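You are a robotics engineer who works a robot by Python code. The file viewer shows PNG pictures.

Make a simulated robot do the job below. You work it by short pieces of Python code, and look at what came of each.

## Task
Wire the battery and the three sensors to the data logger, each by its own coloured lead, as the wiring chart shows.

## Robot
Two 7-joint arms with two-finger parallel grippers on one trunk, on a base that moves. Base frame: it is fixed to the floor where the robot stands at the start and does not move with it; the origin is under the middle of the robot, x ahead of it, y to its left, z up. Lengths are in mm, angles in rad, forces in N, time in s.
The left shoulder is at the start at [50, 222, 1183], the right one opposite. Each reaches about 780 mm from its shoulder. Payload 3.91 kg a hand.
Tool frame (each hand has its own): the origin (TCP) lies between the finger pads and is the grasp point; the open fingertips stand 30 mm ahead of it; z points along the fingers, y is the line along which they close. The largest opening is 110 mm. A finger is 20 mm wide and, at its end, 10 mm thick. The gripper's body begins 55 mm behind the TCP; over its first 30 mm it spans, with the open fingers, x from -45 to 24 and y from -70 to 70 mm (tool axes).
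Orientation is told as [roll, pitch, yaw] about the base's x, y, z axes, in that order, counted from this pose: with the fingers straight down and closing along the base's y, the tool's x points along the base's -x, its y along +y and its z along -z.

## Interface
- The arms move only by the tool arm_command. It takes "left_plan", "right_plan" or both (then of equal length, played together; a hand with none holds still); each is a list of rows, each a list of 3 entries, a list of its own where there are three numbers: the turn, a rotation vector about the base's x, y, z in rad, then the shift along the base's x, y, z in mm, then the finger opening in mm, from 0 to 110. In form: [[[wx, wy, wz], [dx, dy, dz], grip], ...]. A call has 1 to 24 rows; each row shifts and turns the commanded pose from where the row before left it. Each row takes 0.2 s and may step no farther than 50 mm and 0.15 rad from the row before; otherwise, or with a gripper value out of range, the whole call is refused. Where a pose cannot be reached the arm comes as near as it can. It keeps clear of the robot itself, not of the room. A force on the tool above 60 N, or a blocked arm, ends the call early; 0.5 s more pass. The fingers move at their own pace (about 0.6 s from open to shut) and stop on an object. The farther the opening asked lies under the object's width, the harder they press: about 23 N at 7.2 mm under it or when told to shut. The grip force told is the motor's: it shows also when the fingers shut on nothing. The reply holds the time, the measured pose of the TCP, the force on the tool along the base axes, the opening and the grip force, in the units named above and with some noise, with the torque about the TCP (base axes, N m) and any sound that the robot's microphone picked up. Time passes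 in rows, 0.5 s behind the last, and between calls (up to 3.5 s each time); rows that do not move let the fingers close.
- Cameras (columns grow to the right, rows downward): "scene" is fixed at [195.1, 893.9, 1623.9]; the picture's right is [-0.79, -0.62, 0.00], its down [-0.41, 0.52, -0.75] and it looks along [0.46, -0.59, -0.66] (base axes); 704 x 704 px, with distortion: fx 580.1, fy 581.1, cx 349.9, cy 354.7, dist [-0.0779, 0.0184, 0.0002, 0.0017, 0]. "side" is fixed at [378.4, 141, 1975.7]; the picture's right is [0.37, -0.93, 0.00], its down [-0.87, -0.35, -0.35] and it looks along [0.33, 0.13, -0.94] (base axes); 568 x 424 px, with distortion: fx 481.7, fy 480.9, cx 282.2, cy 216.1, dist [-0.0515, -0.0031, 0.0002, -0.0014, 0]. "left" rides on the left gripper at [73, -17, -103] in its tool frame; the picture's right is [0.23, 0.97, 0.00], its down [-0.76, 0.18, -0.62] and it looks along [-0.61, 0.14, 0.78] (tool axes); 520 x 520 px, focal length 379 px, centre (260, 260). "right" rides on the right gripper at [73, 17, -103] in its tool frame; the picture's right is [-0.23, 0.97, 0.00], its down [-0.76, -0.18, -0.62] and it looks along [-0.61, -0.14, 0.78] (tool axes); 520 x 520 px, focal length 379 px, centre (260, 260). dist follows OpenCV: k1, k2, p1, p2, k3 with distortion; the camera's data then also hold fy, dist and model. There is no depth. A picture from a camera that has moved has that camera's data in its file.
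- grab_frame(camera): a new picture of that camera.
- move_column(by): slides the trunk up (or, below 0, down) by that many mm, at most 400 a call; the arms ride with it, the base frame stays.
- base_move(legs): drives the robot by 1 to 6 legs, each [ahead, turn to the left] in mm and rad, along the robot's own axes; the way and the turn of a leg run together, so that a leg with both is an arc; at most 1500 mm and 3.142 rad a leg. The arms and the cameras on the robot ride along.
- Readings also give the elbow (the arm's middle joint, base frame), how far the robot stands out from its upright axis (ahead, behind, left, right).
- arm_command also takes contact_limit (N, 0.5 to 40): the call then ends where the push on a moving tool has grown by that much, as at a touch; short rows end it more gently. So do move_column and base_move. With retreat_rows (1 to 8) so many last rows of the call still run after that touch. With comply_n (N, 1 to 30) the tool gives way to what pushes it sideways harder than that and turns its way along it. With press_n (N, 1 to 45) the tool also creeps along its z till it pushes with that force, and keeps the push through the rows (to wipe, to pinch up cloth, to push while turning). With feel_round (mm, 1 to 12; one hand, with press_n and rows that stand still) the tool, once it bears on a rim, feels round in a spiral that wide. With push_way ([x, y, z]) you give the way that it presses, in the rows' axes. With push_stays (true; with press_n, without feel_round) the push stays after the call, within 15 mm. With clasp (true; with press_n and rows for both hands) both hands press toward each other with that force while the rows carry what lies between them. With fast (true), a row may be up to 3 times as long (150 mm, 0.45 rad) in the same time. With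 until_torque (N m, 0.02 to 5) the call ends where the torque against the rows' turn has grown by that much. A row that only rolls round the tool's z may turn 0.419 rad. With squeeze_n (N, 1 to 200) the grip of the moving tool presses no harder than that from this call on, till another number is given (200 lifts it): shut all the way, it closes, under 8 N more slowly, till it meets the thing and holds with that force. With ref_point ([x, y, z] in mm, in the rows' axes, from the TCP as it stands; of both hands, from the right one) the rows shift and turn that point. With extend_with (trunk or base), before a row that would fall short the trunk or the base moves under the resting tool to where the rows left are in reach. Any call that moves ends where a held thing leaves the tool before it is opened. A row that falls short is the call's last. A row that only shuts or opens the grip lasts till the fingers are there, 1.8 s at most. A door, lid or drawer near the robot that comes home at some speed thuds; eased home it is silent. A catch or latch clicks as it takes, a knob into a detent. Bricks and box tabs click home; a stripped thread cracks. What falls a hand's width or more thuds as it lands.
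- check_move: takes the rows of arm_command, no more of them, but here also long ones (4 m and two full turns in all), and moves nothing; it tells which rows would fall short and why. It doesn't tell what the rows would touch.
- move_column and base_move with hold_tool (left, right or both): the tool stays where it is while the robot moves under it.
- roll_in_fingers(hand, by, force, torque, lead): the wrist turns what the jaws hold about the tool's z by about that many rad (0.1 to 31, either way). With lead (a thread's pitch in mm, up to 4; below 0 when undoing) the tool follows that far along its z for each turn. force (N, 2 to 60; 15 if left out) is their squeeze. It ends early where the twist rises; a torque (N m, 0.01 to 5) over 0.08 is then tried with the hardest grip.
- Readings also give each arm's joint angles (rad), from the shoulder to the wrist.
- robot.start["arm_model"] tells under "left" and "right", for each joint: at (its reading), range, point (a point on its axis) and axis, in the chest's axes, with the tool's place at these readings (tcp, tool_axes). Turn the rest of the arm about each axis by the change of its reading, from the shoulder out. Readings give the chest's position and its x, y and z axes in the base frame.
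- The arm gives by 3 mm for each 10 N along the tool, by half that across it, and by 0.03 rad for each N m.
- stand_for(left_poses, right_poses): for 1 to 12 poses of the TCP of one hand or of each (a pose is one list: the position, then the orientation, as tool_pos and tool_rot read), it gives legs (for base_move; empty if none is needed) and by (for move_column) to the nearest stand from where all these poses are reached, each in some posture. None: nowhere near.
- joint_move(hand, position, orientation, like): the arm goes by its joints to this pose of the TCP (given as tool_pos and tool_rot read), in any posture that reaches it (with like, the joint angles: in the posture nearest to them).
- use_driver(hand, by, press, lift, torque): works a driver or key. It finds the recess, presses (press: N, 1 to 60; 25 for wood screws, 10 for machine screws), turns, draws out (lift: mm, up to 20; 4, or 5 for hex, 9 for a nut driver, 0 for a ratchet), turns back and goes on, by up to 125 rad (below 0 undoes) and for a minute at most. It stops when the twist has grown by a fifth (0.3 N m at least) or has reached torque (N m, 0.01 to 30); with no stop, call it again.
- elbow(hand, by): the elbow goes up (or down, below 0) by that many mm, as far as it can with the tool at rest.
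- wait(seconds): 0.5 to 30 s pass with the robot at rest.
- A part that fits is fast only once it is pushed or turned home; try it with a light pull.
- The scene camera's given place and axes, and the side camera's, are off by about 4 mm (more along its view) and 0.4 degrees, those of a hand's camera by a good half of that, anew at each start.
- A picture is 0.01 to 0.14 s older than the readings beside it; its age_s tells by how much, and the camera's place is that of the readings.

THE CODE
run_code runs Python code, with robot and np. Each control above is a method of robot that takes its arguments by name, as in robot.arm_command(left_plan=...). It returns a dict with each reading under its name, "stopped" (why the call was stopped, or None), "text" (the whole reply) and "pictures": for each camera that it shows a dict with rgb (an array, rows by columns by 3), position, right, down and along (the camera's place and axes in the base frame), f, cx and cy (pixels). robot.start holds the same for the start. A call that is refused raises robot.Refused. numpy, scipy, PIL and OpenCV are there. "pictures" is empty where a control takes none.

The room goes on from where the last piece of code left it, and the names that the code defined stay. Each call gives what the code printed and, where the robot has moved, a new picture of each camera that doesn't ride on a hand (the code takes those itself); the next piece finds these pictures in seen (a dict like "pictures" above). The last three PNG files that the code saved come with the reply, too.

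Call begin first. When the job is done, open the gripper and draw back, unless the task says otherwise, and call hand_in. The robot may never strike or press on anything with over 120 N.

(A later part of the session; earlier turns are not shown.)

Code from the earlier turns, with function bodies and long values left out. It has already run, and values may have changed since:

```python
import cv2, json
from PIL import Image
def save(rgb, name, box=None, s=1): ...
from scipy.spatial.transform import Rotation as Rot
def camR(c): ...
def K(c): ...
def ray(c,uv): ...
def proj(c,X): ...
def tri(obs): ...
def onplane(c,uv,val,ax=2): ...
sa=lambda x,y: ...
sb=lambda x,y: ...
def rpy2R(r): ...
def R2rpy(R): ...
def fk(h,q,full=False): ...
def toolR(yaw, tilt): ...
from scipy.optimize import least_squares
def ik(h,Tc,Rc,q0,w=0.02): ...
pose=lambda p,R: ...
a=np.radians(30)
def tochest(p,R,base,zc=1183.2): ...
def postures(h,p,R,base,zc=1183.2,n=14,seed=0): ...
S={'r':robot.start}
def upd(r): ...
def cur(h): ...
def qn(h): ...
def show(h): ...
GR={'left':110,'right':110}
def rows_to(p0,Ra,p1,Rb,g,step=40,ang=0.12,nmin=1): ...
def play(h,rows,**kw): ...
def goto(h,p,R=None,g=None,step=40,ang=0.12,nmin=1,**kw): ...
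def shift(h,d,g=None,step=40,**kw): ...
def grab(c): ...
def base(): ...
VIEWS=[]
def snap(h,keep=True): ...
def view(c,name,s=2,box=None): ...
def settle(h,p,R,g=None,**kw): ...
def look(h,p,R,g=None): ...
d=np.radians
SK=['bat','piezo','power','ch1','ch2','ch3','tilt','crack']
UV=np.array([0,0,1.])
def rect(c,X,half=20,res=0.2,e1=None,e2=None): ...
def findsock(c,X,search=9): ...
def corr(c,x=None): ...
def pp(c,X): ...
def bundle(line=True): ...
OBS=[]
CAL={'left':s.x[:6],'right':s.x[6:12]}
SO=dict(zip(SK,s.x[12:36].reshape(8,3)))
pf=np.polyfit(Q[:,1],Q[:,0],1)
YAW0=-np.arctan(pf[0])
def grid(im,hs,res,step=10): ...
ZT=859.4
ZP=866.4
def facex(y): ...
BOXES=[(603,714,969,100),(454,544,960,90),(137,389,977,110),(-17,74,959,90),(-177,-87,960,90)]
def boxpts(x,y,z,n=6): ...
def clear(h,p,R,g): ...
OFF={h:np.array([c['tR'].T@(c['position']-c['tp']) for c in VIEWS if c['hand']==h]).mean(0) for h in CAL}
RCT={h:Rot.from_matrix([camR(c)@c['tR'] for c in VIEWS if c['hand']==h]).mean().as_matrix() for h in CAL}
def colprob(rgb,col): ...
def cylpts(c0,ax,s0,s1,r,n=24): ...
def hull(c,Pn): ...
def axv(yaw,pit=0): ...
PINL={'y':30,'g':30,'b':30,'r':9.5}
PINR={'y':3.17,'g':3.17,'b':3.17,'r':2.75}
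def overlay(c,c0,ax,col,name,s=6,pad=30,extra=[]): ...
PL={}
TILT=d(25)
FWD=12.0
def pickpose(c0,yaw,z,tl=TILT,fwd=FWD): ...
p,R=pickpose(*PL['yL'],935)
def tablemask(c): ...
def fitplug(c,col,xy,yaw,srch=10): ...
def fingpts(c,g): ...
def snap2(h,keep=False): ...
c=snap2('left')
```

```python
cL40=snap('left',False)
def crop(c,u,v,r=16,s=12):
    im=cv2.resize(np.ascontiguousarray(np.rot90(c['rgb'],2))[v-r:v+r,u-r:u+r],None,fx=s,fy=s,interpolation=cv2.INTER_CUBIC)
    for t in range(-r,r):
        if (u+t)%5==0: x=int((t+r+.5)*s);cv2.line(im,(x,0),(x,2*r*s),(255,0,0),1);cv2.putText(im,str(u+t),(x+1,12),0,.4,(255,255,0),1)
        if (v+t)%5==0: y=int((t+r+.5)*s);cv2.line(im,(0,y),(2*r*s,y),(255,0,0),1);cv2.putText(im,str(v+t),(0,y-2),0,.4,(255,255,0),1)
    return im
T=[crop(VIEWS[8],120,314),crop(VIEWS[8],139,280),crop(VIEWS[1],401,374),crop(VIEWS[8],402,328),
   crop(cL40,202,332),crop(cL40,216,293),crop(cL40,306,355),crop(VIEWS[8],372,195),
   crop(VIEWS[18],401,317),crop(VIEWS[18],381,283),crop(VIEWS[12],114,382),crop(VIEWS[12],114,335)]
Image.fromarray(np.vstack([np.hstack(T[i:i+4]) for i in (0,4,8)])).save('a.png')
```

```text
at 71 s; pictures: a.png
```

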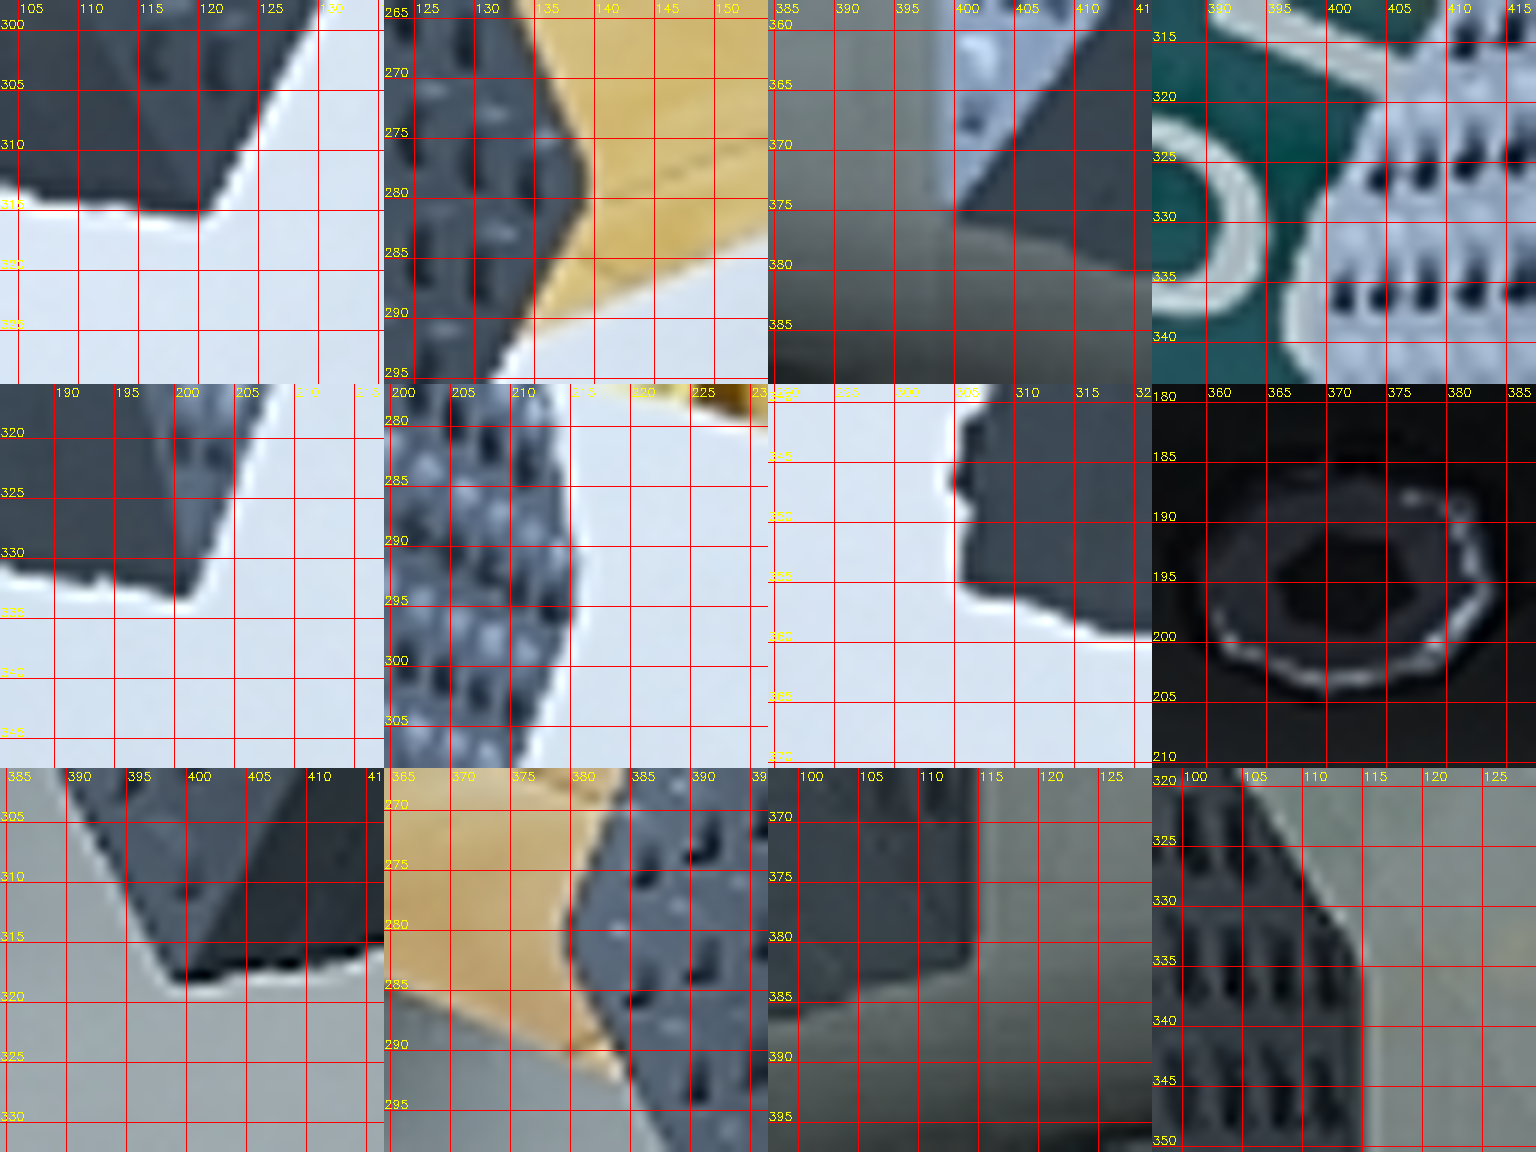

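```python
FO=[('left',110.3,1,1,(121.0,315.4)),('left',110.3,-1,1,(139.8,279.5)),('left',110.3,1,-1,(399.8,375.6)),('left',110.3,-1,-1,(400,330)),
('left',39.6,1,1,(201.2,333.4)),('left',39.6,-1,1,(216,293.5)),('left',39.6,1,-1,(305.7,355.6)),
('right',110.3,1,-1,(398.6,318.6)),('right',110.3,-1,-1,(379,281)),('right',110.3,1,1,(114.6,381.7)),('right',110.3,-1,1,(114.6,333.5))]
def fuse(c):
    h=c['hand'];Rc=camR(c).T@RCT[h];pc=c['position']-Rc@OFF[h]
    return (pc+c['tp'])/2,Rot.from_matrix([Rc,c['tR']]).mean().as_matrix()
def camat(h,p,R,x):
    Rn=Rot.from_rotvec(x[3:]).as_matrix()@RCT[h]@R.T
    return p+R@(OFF[h]+RCT[h].T@x[:3]),Rn
def pj(o,Rn,X):
    Y=Rn@(X-o);return 378.7*Y[:2]/Y[2]+260
FP=[fuse(c) for c in VIEWS];nv=len(VIEWS)
def f(x):
    cal={'left':x[:6],'right':x[6:12]};Q=x[12:36].reshape(8,3);P=dict(zip(SK,Q));w,zt,dl=x[36:39];E=x[39:].reshape(nv,6)
    cc=[camat(c['hand'],FP[i][0]+E[i,:3],Rot.from_rotvec(E[i,3:]).as_matrix()@FP[i][1],cal[c['hand']]) for i,c in enumerate(VIEWS)]
    r=[(pj(*cc[i],P[k])-p)/0.2 for i,k,p in OBS]
    r+=[(pj(*camat(h,np.zeros(3),np.eye(3),cal[h]),np.array([sx*w,sy*(g/2+dl),zt]))-(519-np.array(uv)))/(0.5 if sx>0 else 1) for h,g,sx,sy,uv in FO]
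    r+=[x[:3]/2,x[3:6]/0.004,x[6:9]/2,x[9:12]/0.004,[(w-10)/.7,(zt-30)/.5,(dl-.5)/1],(Q[:,2]-Q[:,2].mean())/0.05,(E[:,:3]/0.45).ravel(),(E[:,3:]/0.001).ravel()]
    r.append((Q[:,0]-np.polyval(np.polyfit(Q[:,1],Q[:,0],1),Q[:,1]))/0.15)
    return np.concatenate(r)
x0=np.r_[np.zeros(12),np.concatenate([SO[k] for k in SK]),10,30,.5,np.zeros(nv*6)]
s=least_squares(f,x0,x_scale='jac');sd=np.sqrt(np.diag(np.linalg.inv(s.jac.T@s.jac)))
print('chi2',2*s.cost,len(s.fun)-len(x0));print(s.x[:3],np.degrees(s.x[3:6]),sd[:3]);print(s.x[6:9],np.degrees(s.x[9:12]),sd[6:9]);print(s.x[36:39],sd[36:39])
print(s.fun[2*len(OBS):2*len(OBS)+22])
CAL={'left':s.x[:6],'right':s.x[6:12]};SO=dict(zip(SK,s.x[12:36].reshape(8,3)))
for j,k in enumerate(SK):print(k,SO[k],sd[12+3*j:15+3*j])
Q=np.array([SO[k] for k in SK]);pf=np.polyfit(Q[:,1],Q[:,0],1);YAW0=-np.arctan(pf[0]);print(YAW0)
NV=np.array([np.cos(YAW0),np.sin(YAW0),0]);LV=np.array([-np.sin(YAW0),np.cos(YAW0),0])
c=snap2('left')
for ZP in (864,865,866,867):
    print(ZP,fitplug(c,'y',(739.3,640),1.7,3),fitplug(corr(VIEWS[8]),'y',(739.3,640),1.7,3),[fitplug(corr(VIEWS[i]),'y',(829,41),-1.43,3)[0][:2] for i in (15,17,19)])
```

```text
chi2 59.529435142777274 102
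[-0.32  0.31 -2.49] [ 0.   -0.09 -0.11] [0.28 0.4  0.42]
[ 0.85  2.19 -1.32] [ 0.29 -0.08 -0.27] [0.34 0.42 0.38]
[ 9.68 30.2   1.09] [0.11 0.43 0.14]
[ 0.81 -0.86 -0.33  0.82 -0.26 -0.03  0.02  0.08 -1.55  0.31 -0.26 -0.19  0.44  0.4  -0.7  -0.11  0.24  0.16  0.49  0.15  0.06 -1.34]
bat [902.61 655.28 904.77] [0.51 0.39 0.35]
piezo [895.36 495.98 904.75] [0.4  0.3  0.34]
power [889.   351.11 904.76] [0.33 0.21 0.35]
ch1 [886.1  286.35 904.77] [0.31 0.19 0.34]
ch2 [883.57 228.51 904.76] [0.31 0.2  0.35]
ch3 [881.04 170.69 904.76] [0.31 0.2  0.34]
tilt [874.56  26.66 904.76] [0.37 0.26 0.35]
crack [ 867.51 -133.08  904.77] [0.48 0.44 0.35]
-0.04442048619654958
864 (array([740.91, 640.35, 864.  ]), np.float64(1.7150280028259621)) (array([741.36, 643.03, 864.  ]), np.float64(1.7037618939751054)) [array([830.33,  37.12]), array([831.34,  38.94]), array([829.95,  41.56])]
865 (array([741.12, 639.55, 865.  ]), np.float64(1.7141033466428506)) (array([741.07, 642.19, 865.  ]), np.float64(1.703304203093988)) [array([829.93,  37.76]), array([830.34,  38.99]), array([829.3 ,  41.03])]
866 (array([741.31, 638.85, 866.  ]), np.float64(1.716323254597214)) (array([740.76, 641.35, 866.  ]), np.float64(1.7029346000887027)) [array([829.54,  38.23]), array([829.31,  39.01]), array([828.55,  40.6 ])]
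867 (array([741.5 , 638.12, 867.  ]), np.float64(1.7162304341328976)) (array([740.5 , 640.55, 867.  ]), np.float64(1.700563495844046)) [array([829.1 ,  38.77]), array([828.18,  39.03]), array([827.79,  40.21])]
at 71 s; pictures: none, as the robot has not moved
```

```python
ZP=866.8;ZT=859.8
def fine(h,p,R,tol=0.6,n=3,g=None):
    # correct by the fused pose
    for i in range(n):
        c=snap2(h);e=np.array(p)-c['tp'];w=Rot.from_matrix(R@c['tR'].T).as_rotvec()
        if np.linalg.norm(e)<tol and np.linalg.norm(w)<0.006:return c
        r=play(h,rows_to(c['tp'],c['tR'],p,R,GR[h],20,0.08)+[[[0,0,0],[0,0,0],GR[h]]])
        if r['stopped']:break
    return snap2(h)
PL['yL']=fitplug(c,'y',(741,639),1.71,3);print(PL['yL'])
p,R=pickpose(*PL['yL'],900)
goto('left',p,R,step=15);c=fine('left',p,R);print(c['tp'],p)
r=shift('left',[0,0,-13],step=1.0,contact_limit=3);show('left');print(r['text'][:300])
c=snap2('left');print(c['tp'],R2rpy(c['tR']));view(c,'a.png')
```

```text
(array([741.47, 638.19, 866.8 ]), np.float64(1.7181426471771868))
[743.52 626.27 899.26] [743.23 626.32 900.  ]
STOPPED: stopped in row 13 (left hand): the force on the tool changed by as much as was asked; the commanded pose now lies on the row's line, as far along as the tool got
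left t 76.1 pos [743.6, 627.1, 891.7] rot [-0.002, -0.435, 1.717] F [-1.0, -1.0, 0.8] M [-0.04, 0.01, 0.02] open 39.6 gf 0.1 
   q [1.307, 0.756, -1.696, 1.173, -1.984, 1.487, -0.864] el [509.5, 653.7, 1166.1]
t: 76.1
left_tool_pos: [743.6, 627.1, 891.7]
left_tool_rot: [-0.002, -0.435, 1.717]
left_wrist_force: [-1.0, -1.0, 0.8]
left_moment: [-0.04, 0.01, 0.02]
left_opening: 39.6
left_grip_force: 0.1
left_joint angles: [1.307, 0.756, -1.696, 1.173, -1.984, 1.487, -0.864]
left_elbow: [509.5, 653.7, 1166.1]

[742.94 627.09 891.5 ] [-0.   -0.43  1.72]
at 76 s; pictures: scene, side, a.png
```

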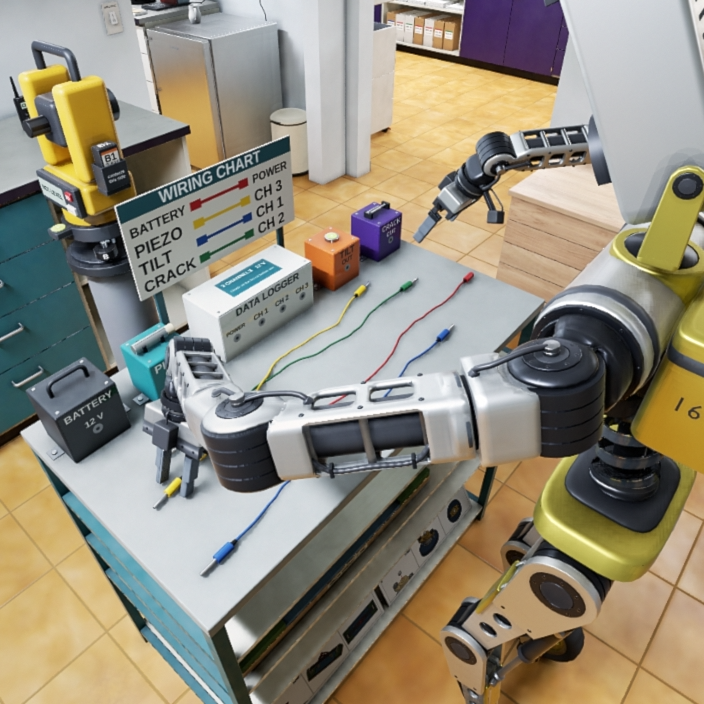

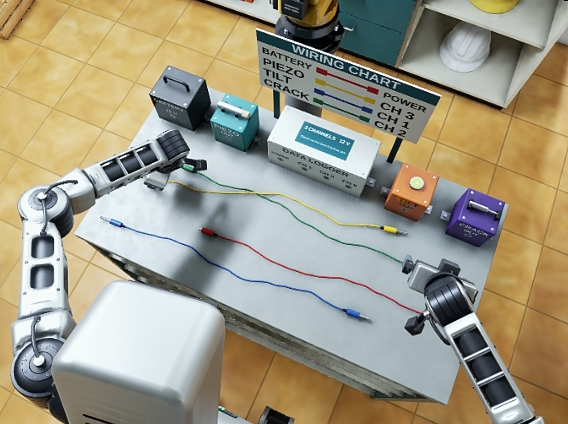

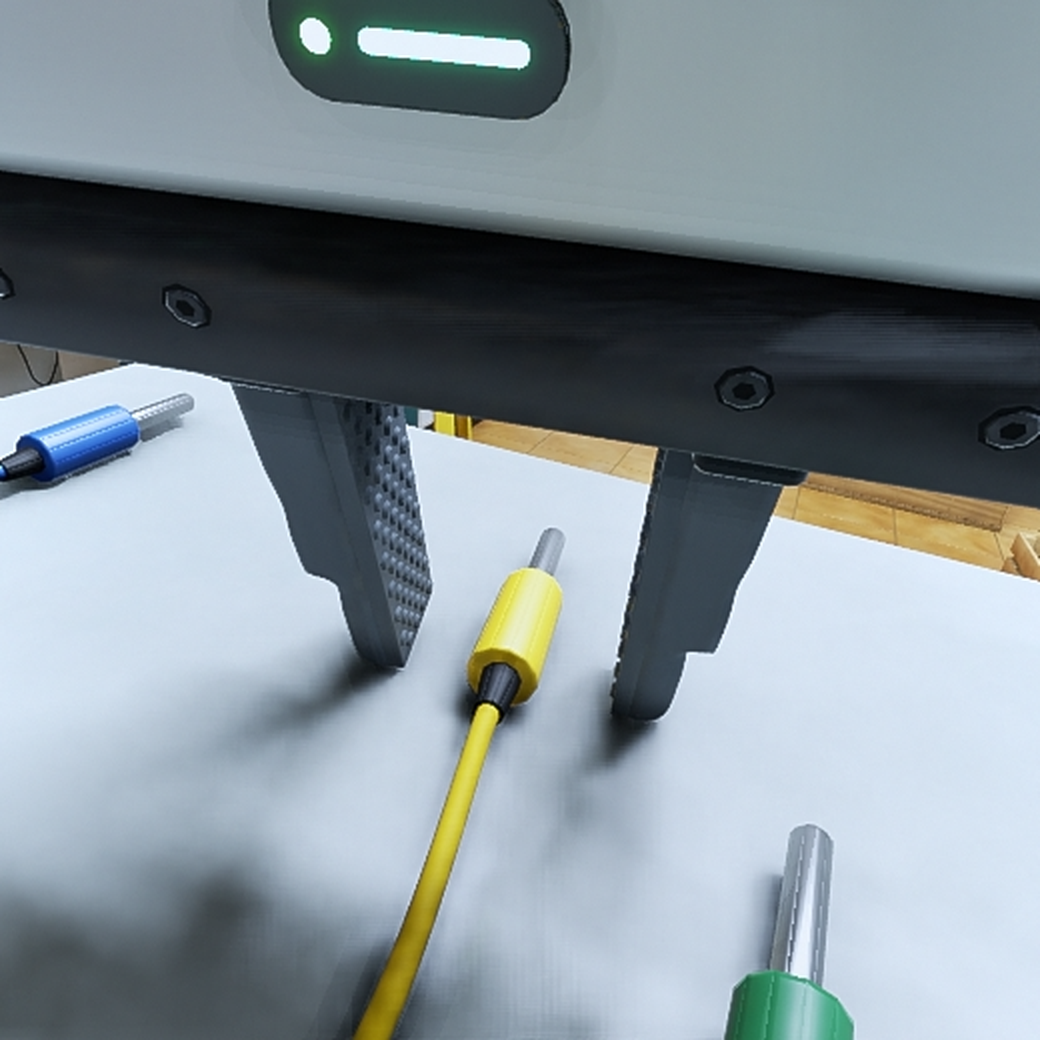

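```python
ZP=867.0;ZT=860.0
def still(h,n=2,g=None,**kw):
    if g is not None:GR[h]=g
    return play(h,[[[0,0,0],[0,0,0],GR[h]]]*n,**kw)
shift('left',[0,0,0.9]);still('left',2)
c=snap2('left');c0,yw=fitplug(c,'y',PL['yL'][0],PL['yL'][1],2);print(c0,yw,c['tp'])
still('left',2,g=20);still('left',1,g=0);still('left',3);show('left')
c1=snap2('left')
HELD={}
ct=c1['tR'].T@(c0-c1['tp']);at=c1['tR'].T@axv(yw);print(ct,at);ct[1]=0;at[1]=0;at/=np.linalg.norm(at)
HELD['left']=dict(c=ct,a=at,col='y')
def held(h,p,R): H=HELD[h];return p+R@H['c'],R@H['a']
o1=overlay(c1,*held('left',c1['tp'],c1['tR']),'y','a.png',s=6)
shift('left',[0,0,38],step=10);still('left',2);show('left')
c2=snap2('left');o2=overlay(c2,*held('left',c2['tp'],c2['tR']),'y','b.png',s=6)
```

```text
[740.7  639.01 867.  ] 1.7166007165487205 [743.   625.55 892.87]
left t 79.2 pos [744.2, 625.1, 892.3] rot [-0.002, -0.435, 1.717] F [0.7, 1.5, 1.2] M [-0.02, 0.02, 0.0] open 12.8 gf 22.7 
   q [1.309, 0.757, -1.696, 1.176, -1.984, 1.489, -0.864] el [507.6, 654.1, 1163.9]
[-1.47  0.35 29.1 ] [-0.91 -0.    0.42]
left t 80.9 pos [744.1, 627.0, 930.0] rot [-0.002, -0.435, 1.717] F [0.0, -0.1, -1.1] M [0.03, -0.02, -0.03] open 12.8 gf 23.1 
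   q [1.374, 0.796, -1.679, 1.244, -1.967, 1.566, -0.871] el [501.0, 665.2, 1183.0]
at 81 s; pictures: scene, side, a.png, b.png
```

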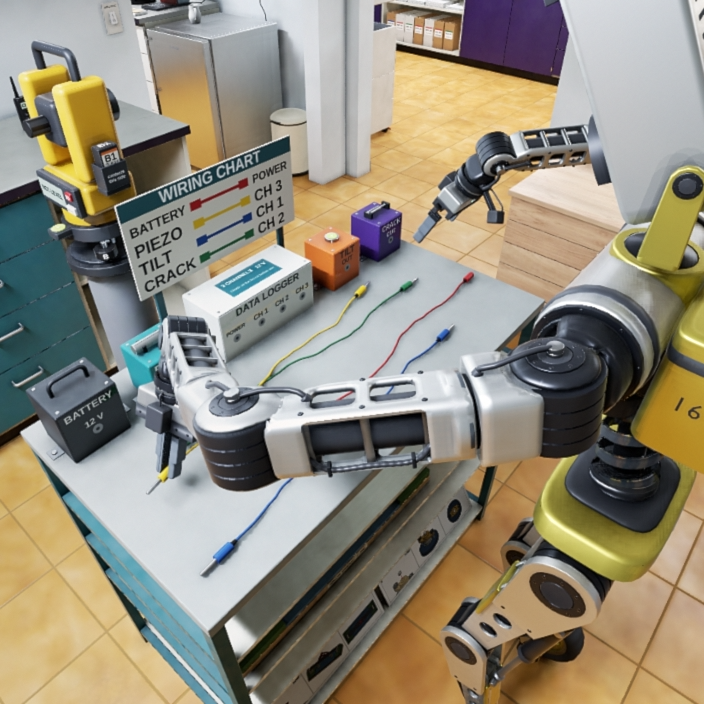

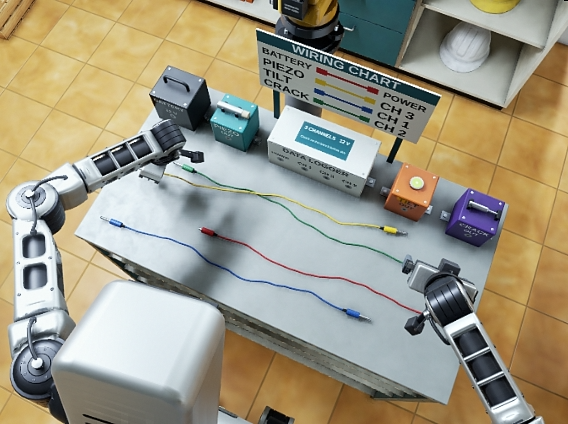

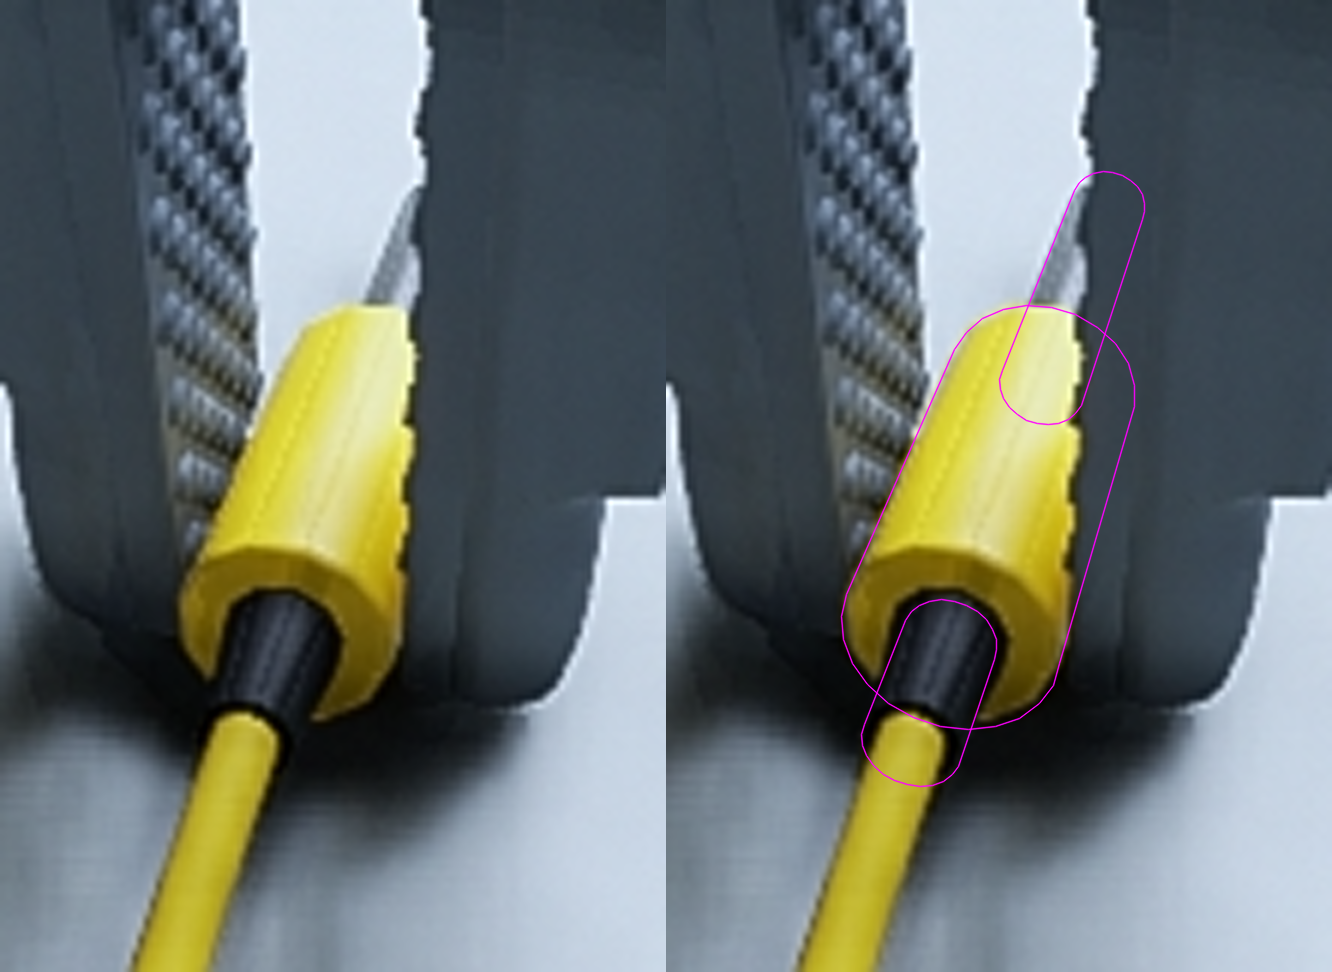

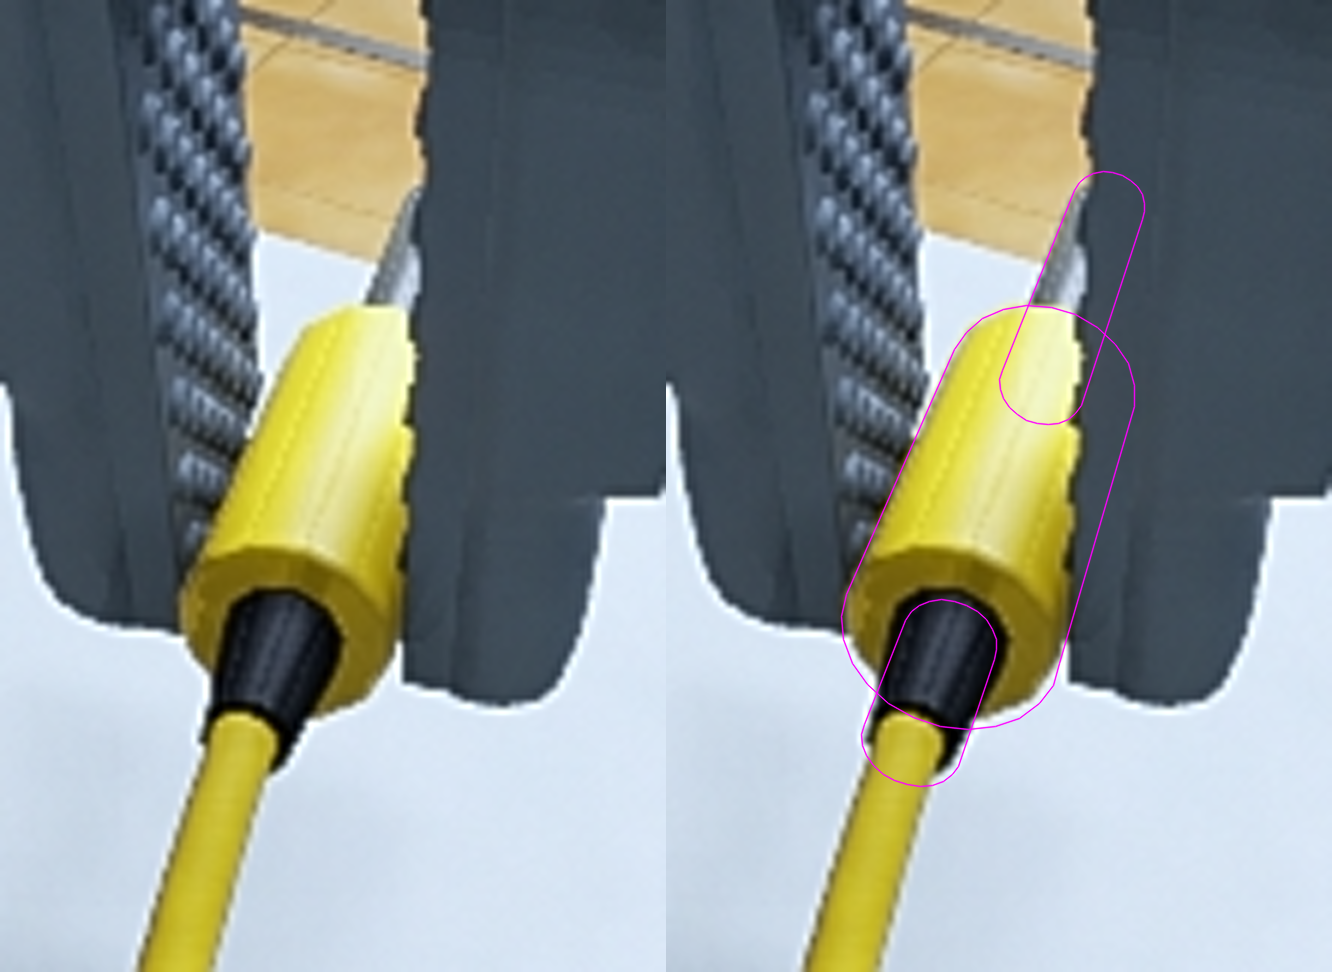

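```python
def inspose(h,k,gap):
    # tool pose with the pin's tip `gap` mm before the socket's face
    H=HELD[h];tl=np.arctan2(H['a'][2],-H['a'][0]);R=toolR(YAW0,tl)
    tip=H['c']+H['a']*(15+PINL[H['col']])
    return SO[k]-NV*gap-R@tip,R
def viewins(h,k,name,c=None,s=6):
    if c is None:c=snap2(h)
    cc,ax=held(h,c['tp'],c['tR']);tip=cc+ax*(15+PINL[HELD[h]['col']]);e=tip-SO[k]
    print('tip rel socket: depth %.1f left %.1f up %.1f | axis yaw %.3f pitch %.3f'%(e@NV,e@LV,e[2],np.arctan2(ax[1],ax[0])-YAW0,np.arcsin(ax[2])))
    overlay(c,cc,ax,HELD[h]['col'],name,s=s,extra=[SO[k]]);return c
p,R=inspose('left','piezo',15);print(p,R2rpy(R),clear('left',*inspose('left','piezo',-30),13))
goto('left',p-NV*30+[0,0,12],R,step=12,ang=0.07);show('left')
goto('left',p,R,step=10);c=fine('left',p,R);show('left');viewins('left','piezo','a.png',c);view(c,'b.png')
```

```text
[821.83 499.24 930.52] [ 0.   -0.44 -0.04] {'fing': (7.0, 39.1), 'body': (36.8, 110.3), 'cam': (113.7, 104.8)}
left t 87.1 pos [789.1, 499.4, 942.9] rot [-0.001, -0.437, -0.042] F [0.0, 0.0, 0.3] M [0.01, 0.02, -0.02] open 12.8 gf 22.7 
   q [1.429, 0.855, -1.738, 1.543, -1.995, 0.979, -2.292] el [494.0, 678.6, 1194.8]
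left t 90.2 pos [823.2, 499.9, 931.5] rot [0.006, -0.428, -0.055] F [-0.3, 0.5, 0.1] M [0.0, 0.0, 0.01] open 12.8 gf 23.3 
   q [1.405, 0.756, -1.726, 1.349, -1.932, 0.946, -2.407] el [513.2, 652.9, 1187.0]
tip rel socket: depth -14.4 left 0.5 up 0.4 | axis yaw -0.009 pitch -0.007
at 90 s; pictures: scene, side, a.png, b.png
```

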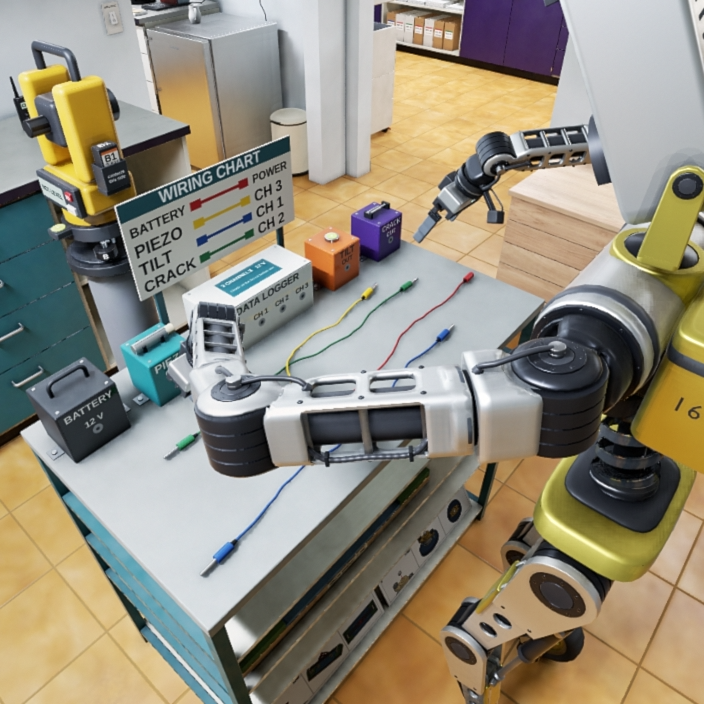

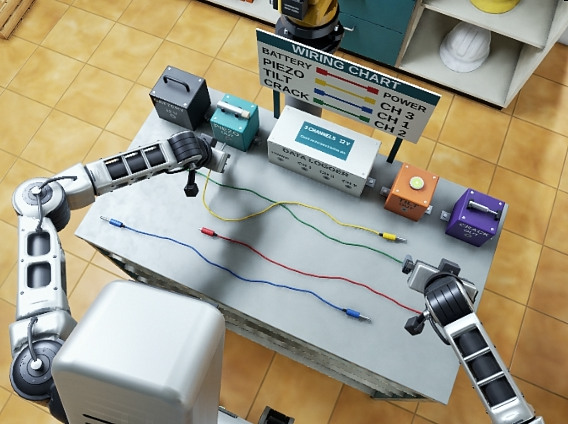

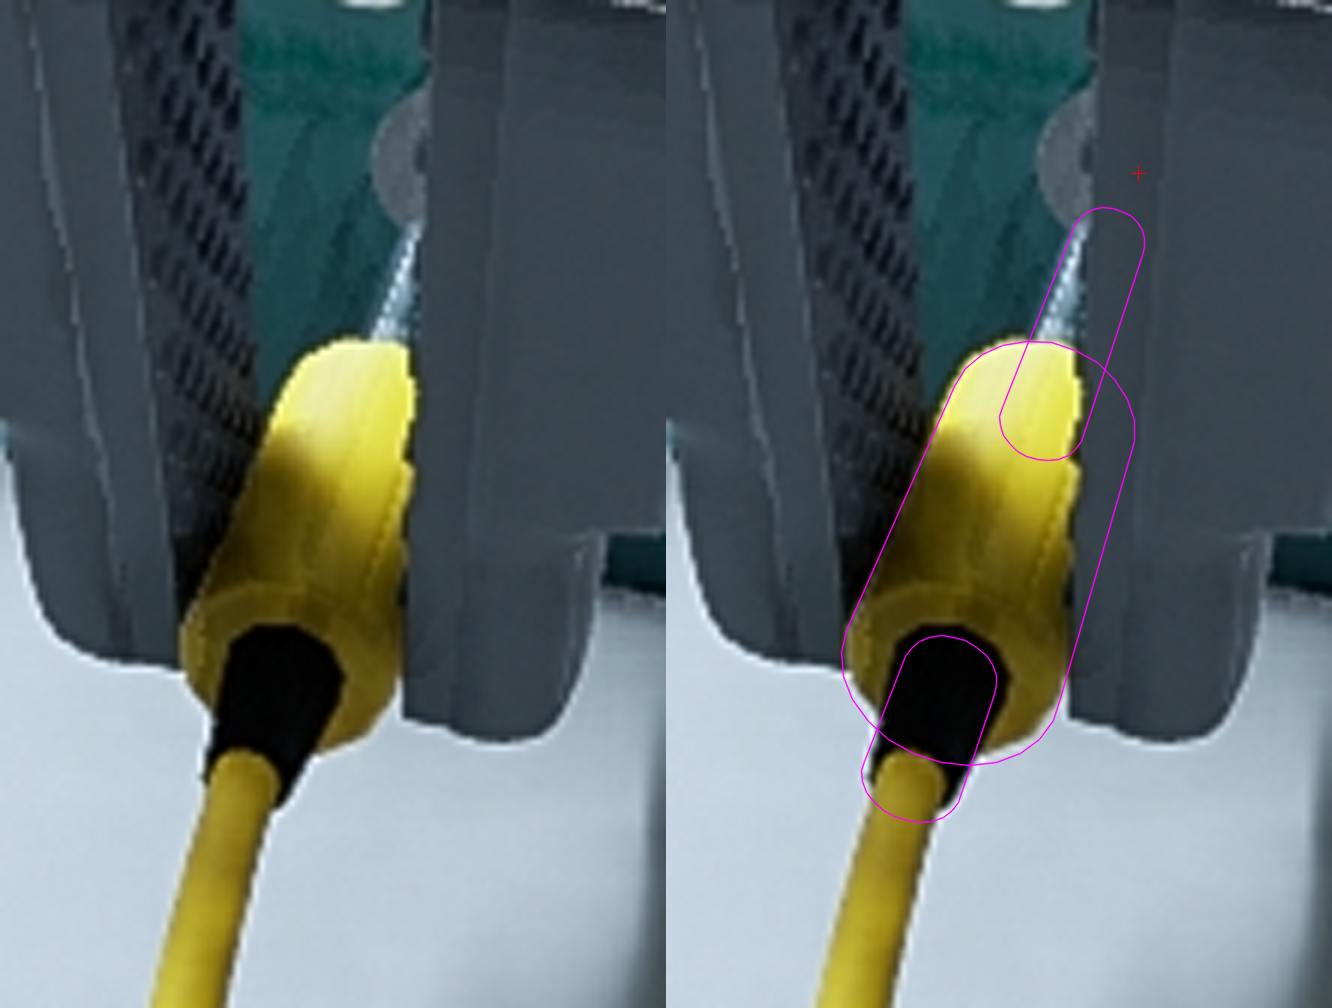

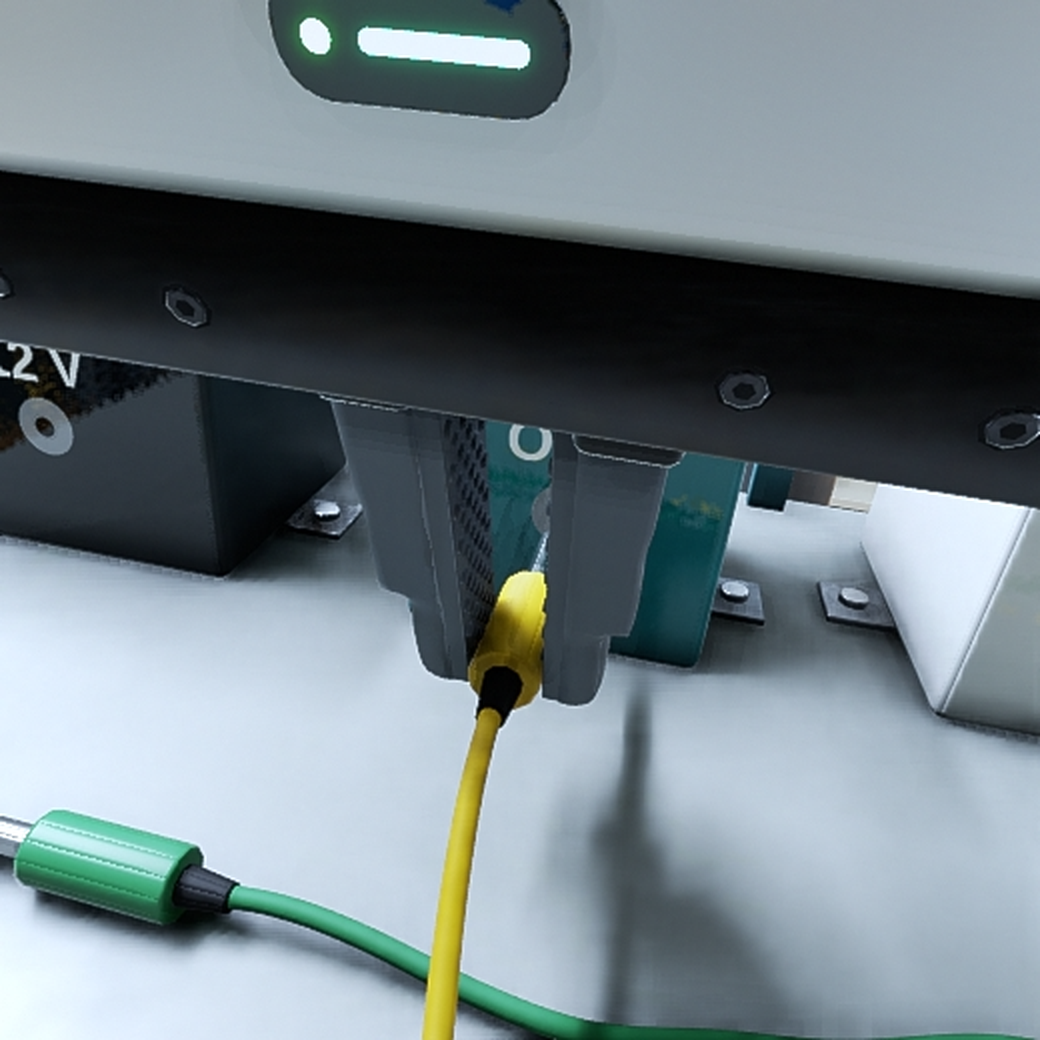

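```python
def tiperr(h,k,c=None):
    if c is None:c=snap2(h)
    cc,ax=held(h,c['tp'],c['tR']);e=cc+ax*(15+PINL[HELD[h]['col']])-SO[k]
    return np.array([e@NV,e@LV,e[2]])
def approach(h,k,gaps=(8,3)):
    for gp in gaps:
        e=tiperr(h,k);dv=NV*(-gp-e[0])-LV*e[1]*.8-UV*e[2]*.8
        r=play(h,[[[0,0,0],(dv/3).tolist(),GR[h]]]*3+[[[0,0,0],[0,0,0],GR[h]]])
        print('gap',gp,tiperr(h,k))
approach('left','piezo')
r=shift('left',NV*12,step=1.0,contact_limit=5);show('left');viewins('left','piezo','a.png');
```

```text
gap 8 [-8.09 -0.79  2.11]
gap 3 [-2.08 -0.68 -0.81]
left t 94.8 pos [845.2, 497.5, 929.6] rot [0.005, -0.432, -0.056] F [0.1, 0.1, 0.1] M [-0.01, 0.0, -0.03] open 12.8 gf 22.7 
   q [1.396, 0.682, -1.707, 1.206, -1.88, 0.934, -2.496] el [524.0, 637.9, 1178.8]
tip rel socket: depth 8.8 left -0.2 up -0.3 | axis yaw -0.009 pitch -0.004
at 95 s; pictures: scene, side, a.png
```

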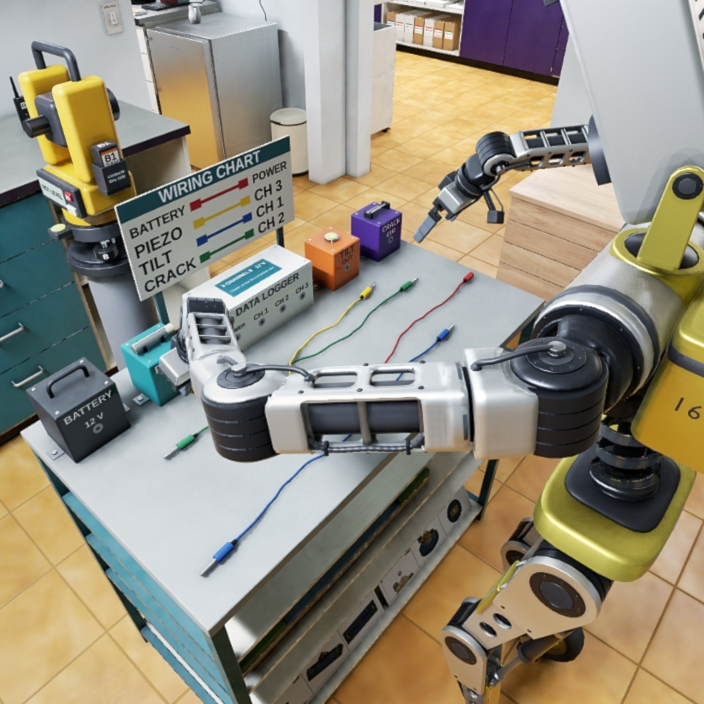

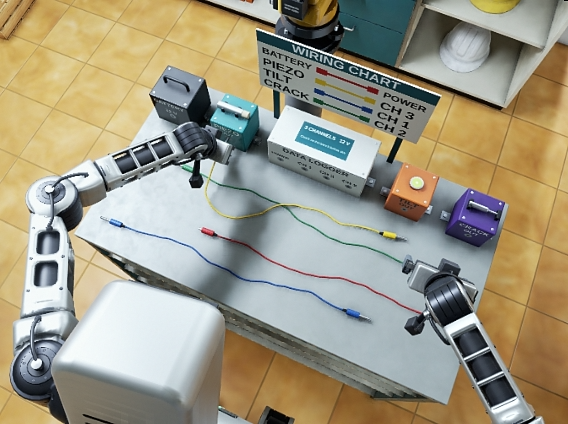

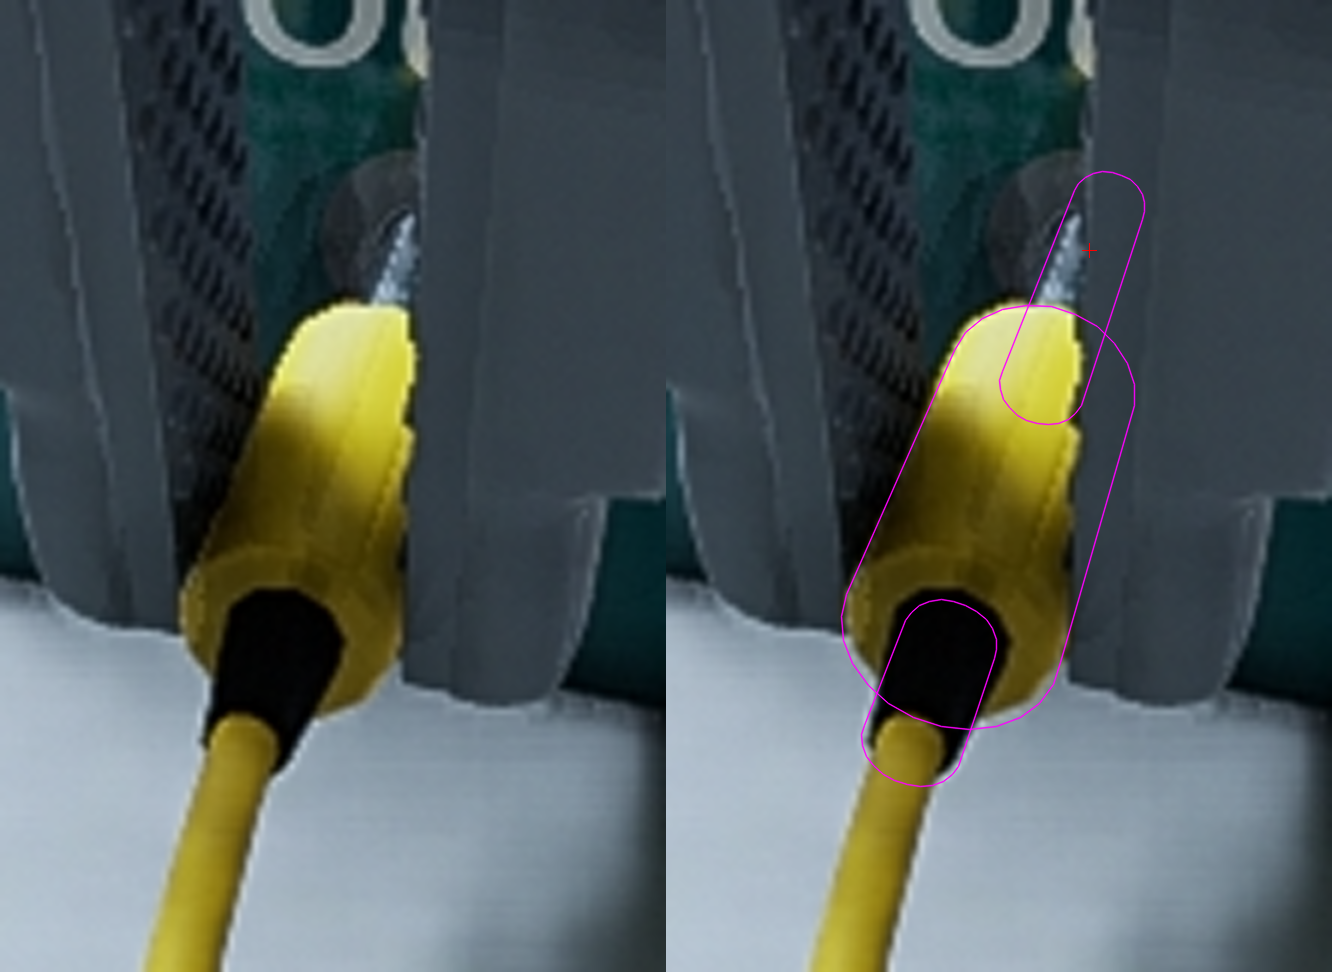

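```python
def F(h):
    f=np.array(S['r'][h+'_wrist_force']);return np.array([f@NV,f@LV,f[2]])
Z3=lambda h:[[0,0,0],[0,0,0],GR[h]]
def pushlog(h,k,n,dx,lim,fstop):
    for i in range(n):
        r=play(h,[[[0,0,0],(NV*dx/2).tolist(),GR[h]]]*2+[Z3(h)]*2,contact_limit=lim)
        print(tiperr(h,k),'F',F(h),'M',r[h+'_moment'],r[h+'_opening'])
        if r['stopped'] or -F(h)[0]>fstop:break
pushlog('left','piezo',12,2.5,10,9)
print(S['r']['text']);viewins('left','piezo','a.png');
```

```text
[11.6  -0.29 -0.77] F [-2.35 -1.21  2.4 ] M [-0.03, -0.08, -0.05] 12.8
[12.73 -0.37 -0.41] F [-4.14 -1.49  1.7 ] M [-0.04, -0.04, -0.06] 12.8
[15.66  0.05 -0.47] F [-3.49 -0.36  3.4 ] M [-0.06, -0.06, -0.1] 12.8
[17.81 -0.41 -0.6 ] F [-3.07 -0.74  1.3 ] M [-0.03, 0.05, -0.04] 12.8
[19.41 -0.27 -0.24] F [-5.38 -0.54  1.7 ] M [-0.06, 0.02, -0.04] 12.8
[20.3   0.   -0.93] F [-8.07 -0.86  2.7 ] M [-0.04, 0.08, -0.05] 12.8
[21.33 -1.17  0.82] F [-10.88  -0.58   2.5 ] M [0.01, 0.13, -0.01] 12.8
t: 102.3
left_tool_pos: [858.6, 497.2, 931.8]
left_tool_rot: [0.007, -0.423, -0.056]
left_wrist_force: [-10.9, -0.1, 2.5]
left_mean force: [-11.07, 0.64, 3.48]
left_moment: [0.01, 0.13, -0.01]
left_opening: 12.8
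left_grip_force: 23.0
left_joint angles: [1.391, 0.632, -1.695, 1.107, -1.843, 0.937, -2.555]
left_elbow: [534.4, 623.4, 1179.5]
right_tool_pos: [699.0, -58.6, 1047.6]
right_tool_rot: [0.005, -0.532, -0.048]
right_wrist_force: [-0.7, -0.3, 0.4]
right_mean force: [-0.01, -0.03, 0.38]
right_moment: [-0.03, 0.0, 0.03]
right_opening: 110.3
right_grip_force: 0.0
right_joint angles: [1.646, 1.162, -1.719, 1.977, -1.988, 1.138, -2.215]
right_elbow: [386.8, -238.7, 1234.7]
left joints allow a turn about the tool's z of: [0.349, -5.76]
trunk travel left (down, up): [-470.0, 13.0]
robot x, y, heading: [217.8, 253.5, -0.034]
stands out: [650.0, 293.0, 445.0, 552.0]
chest position: [218.0, 253.0, 1227.6]
chest axes: [[0.9992, -0.041, 0.0015], [0.041, 0.9992, 0.0001], [-0.0015, -0.0001, 1.0]]
stops so far: 1
tip rel socket: depth 21.3 left -1.2 up 0.8 | axis yaw -0.009 pitch -0.011
at 102 s; pictures: scene, side, a.png
```

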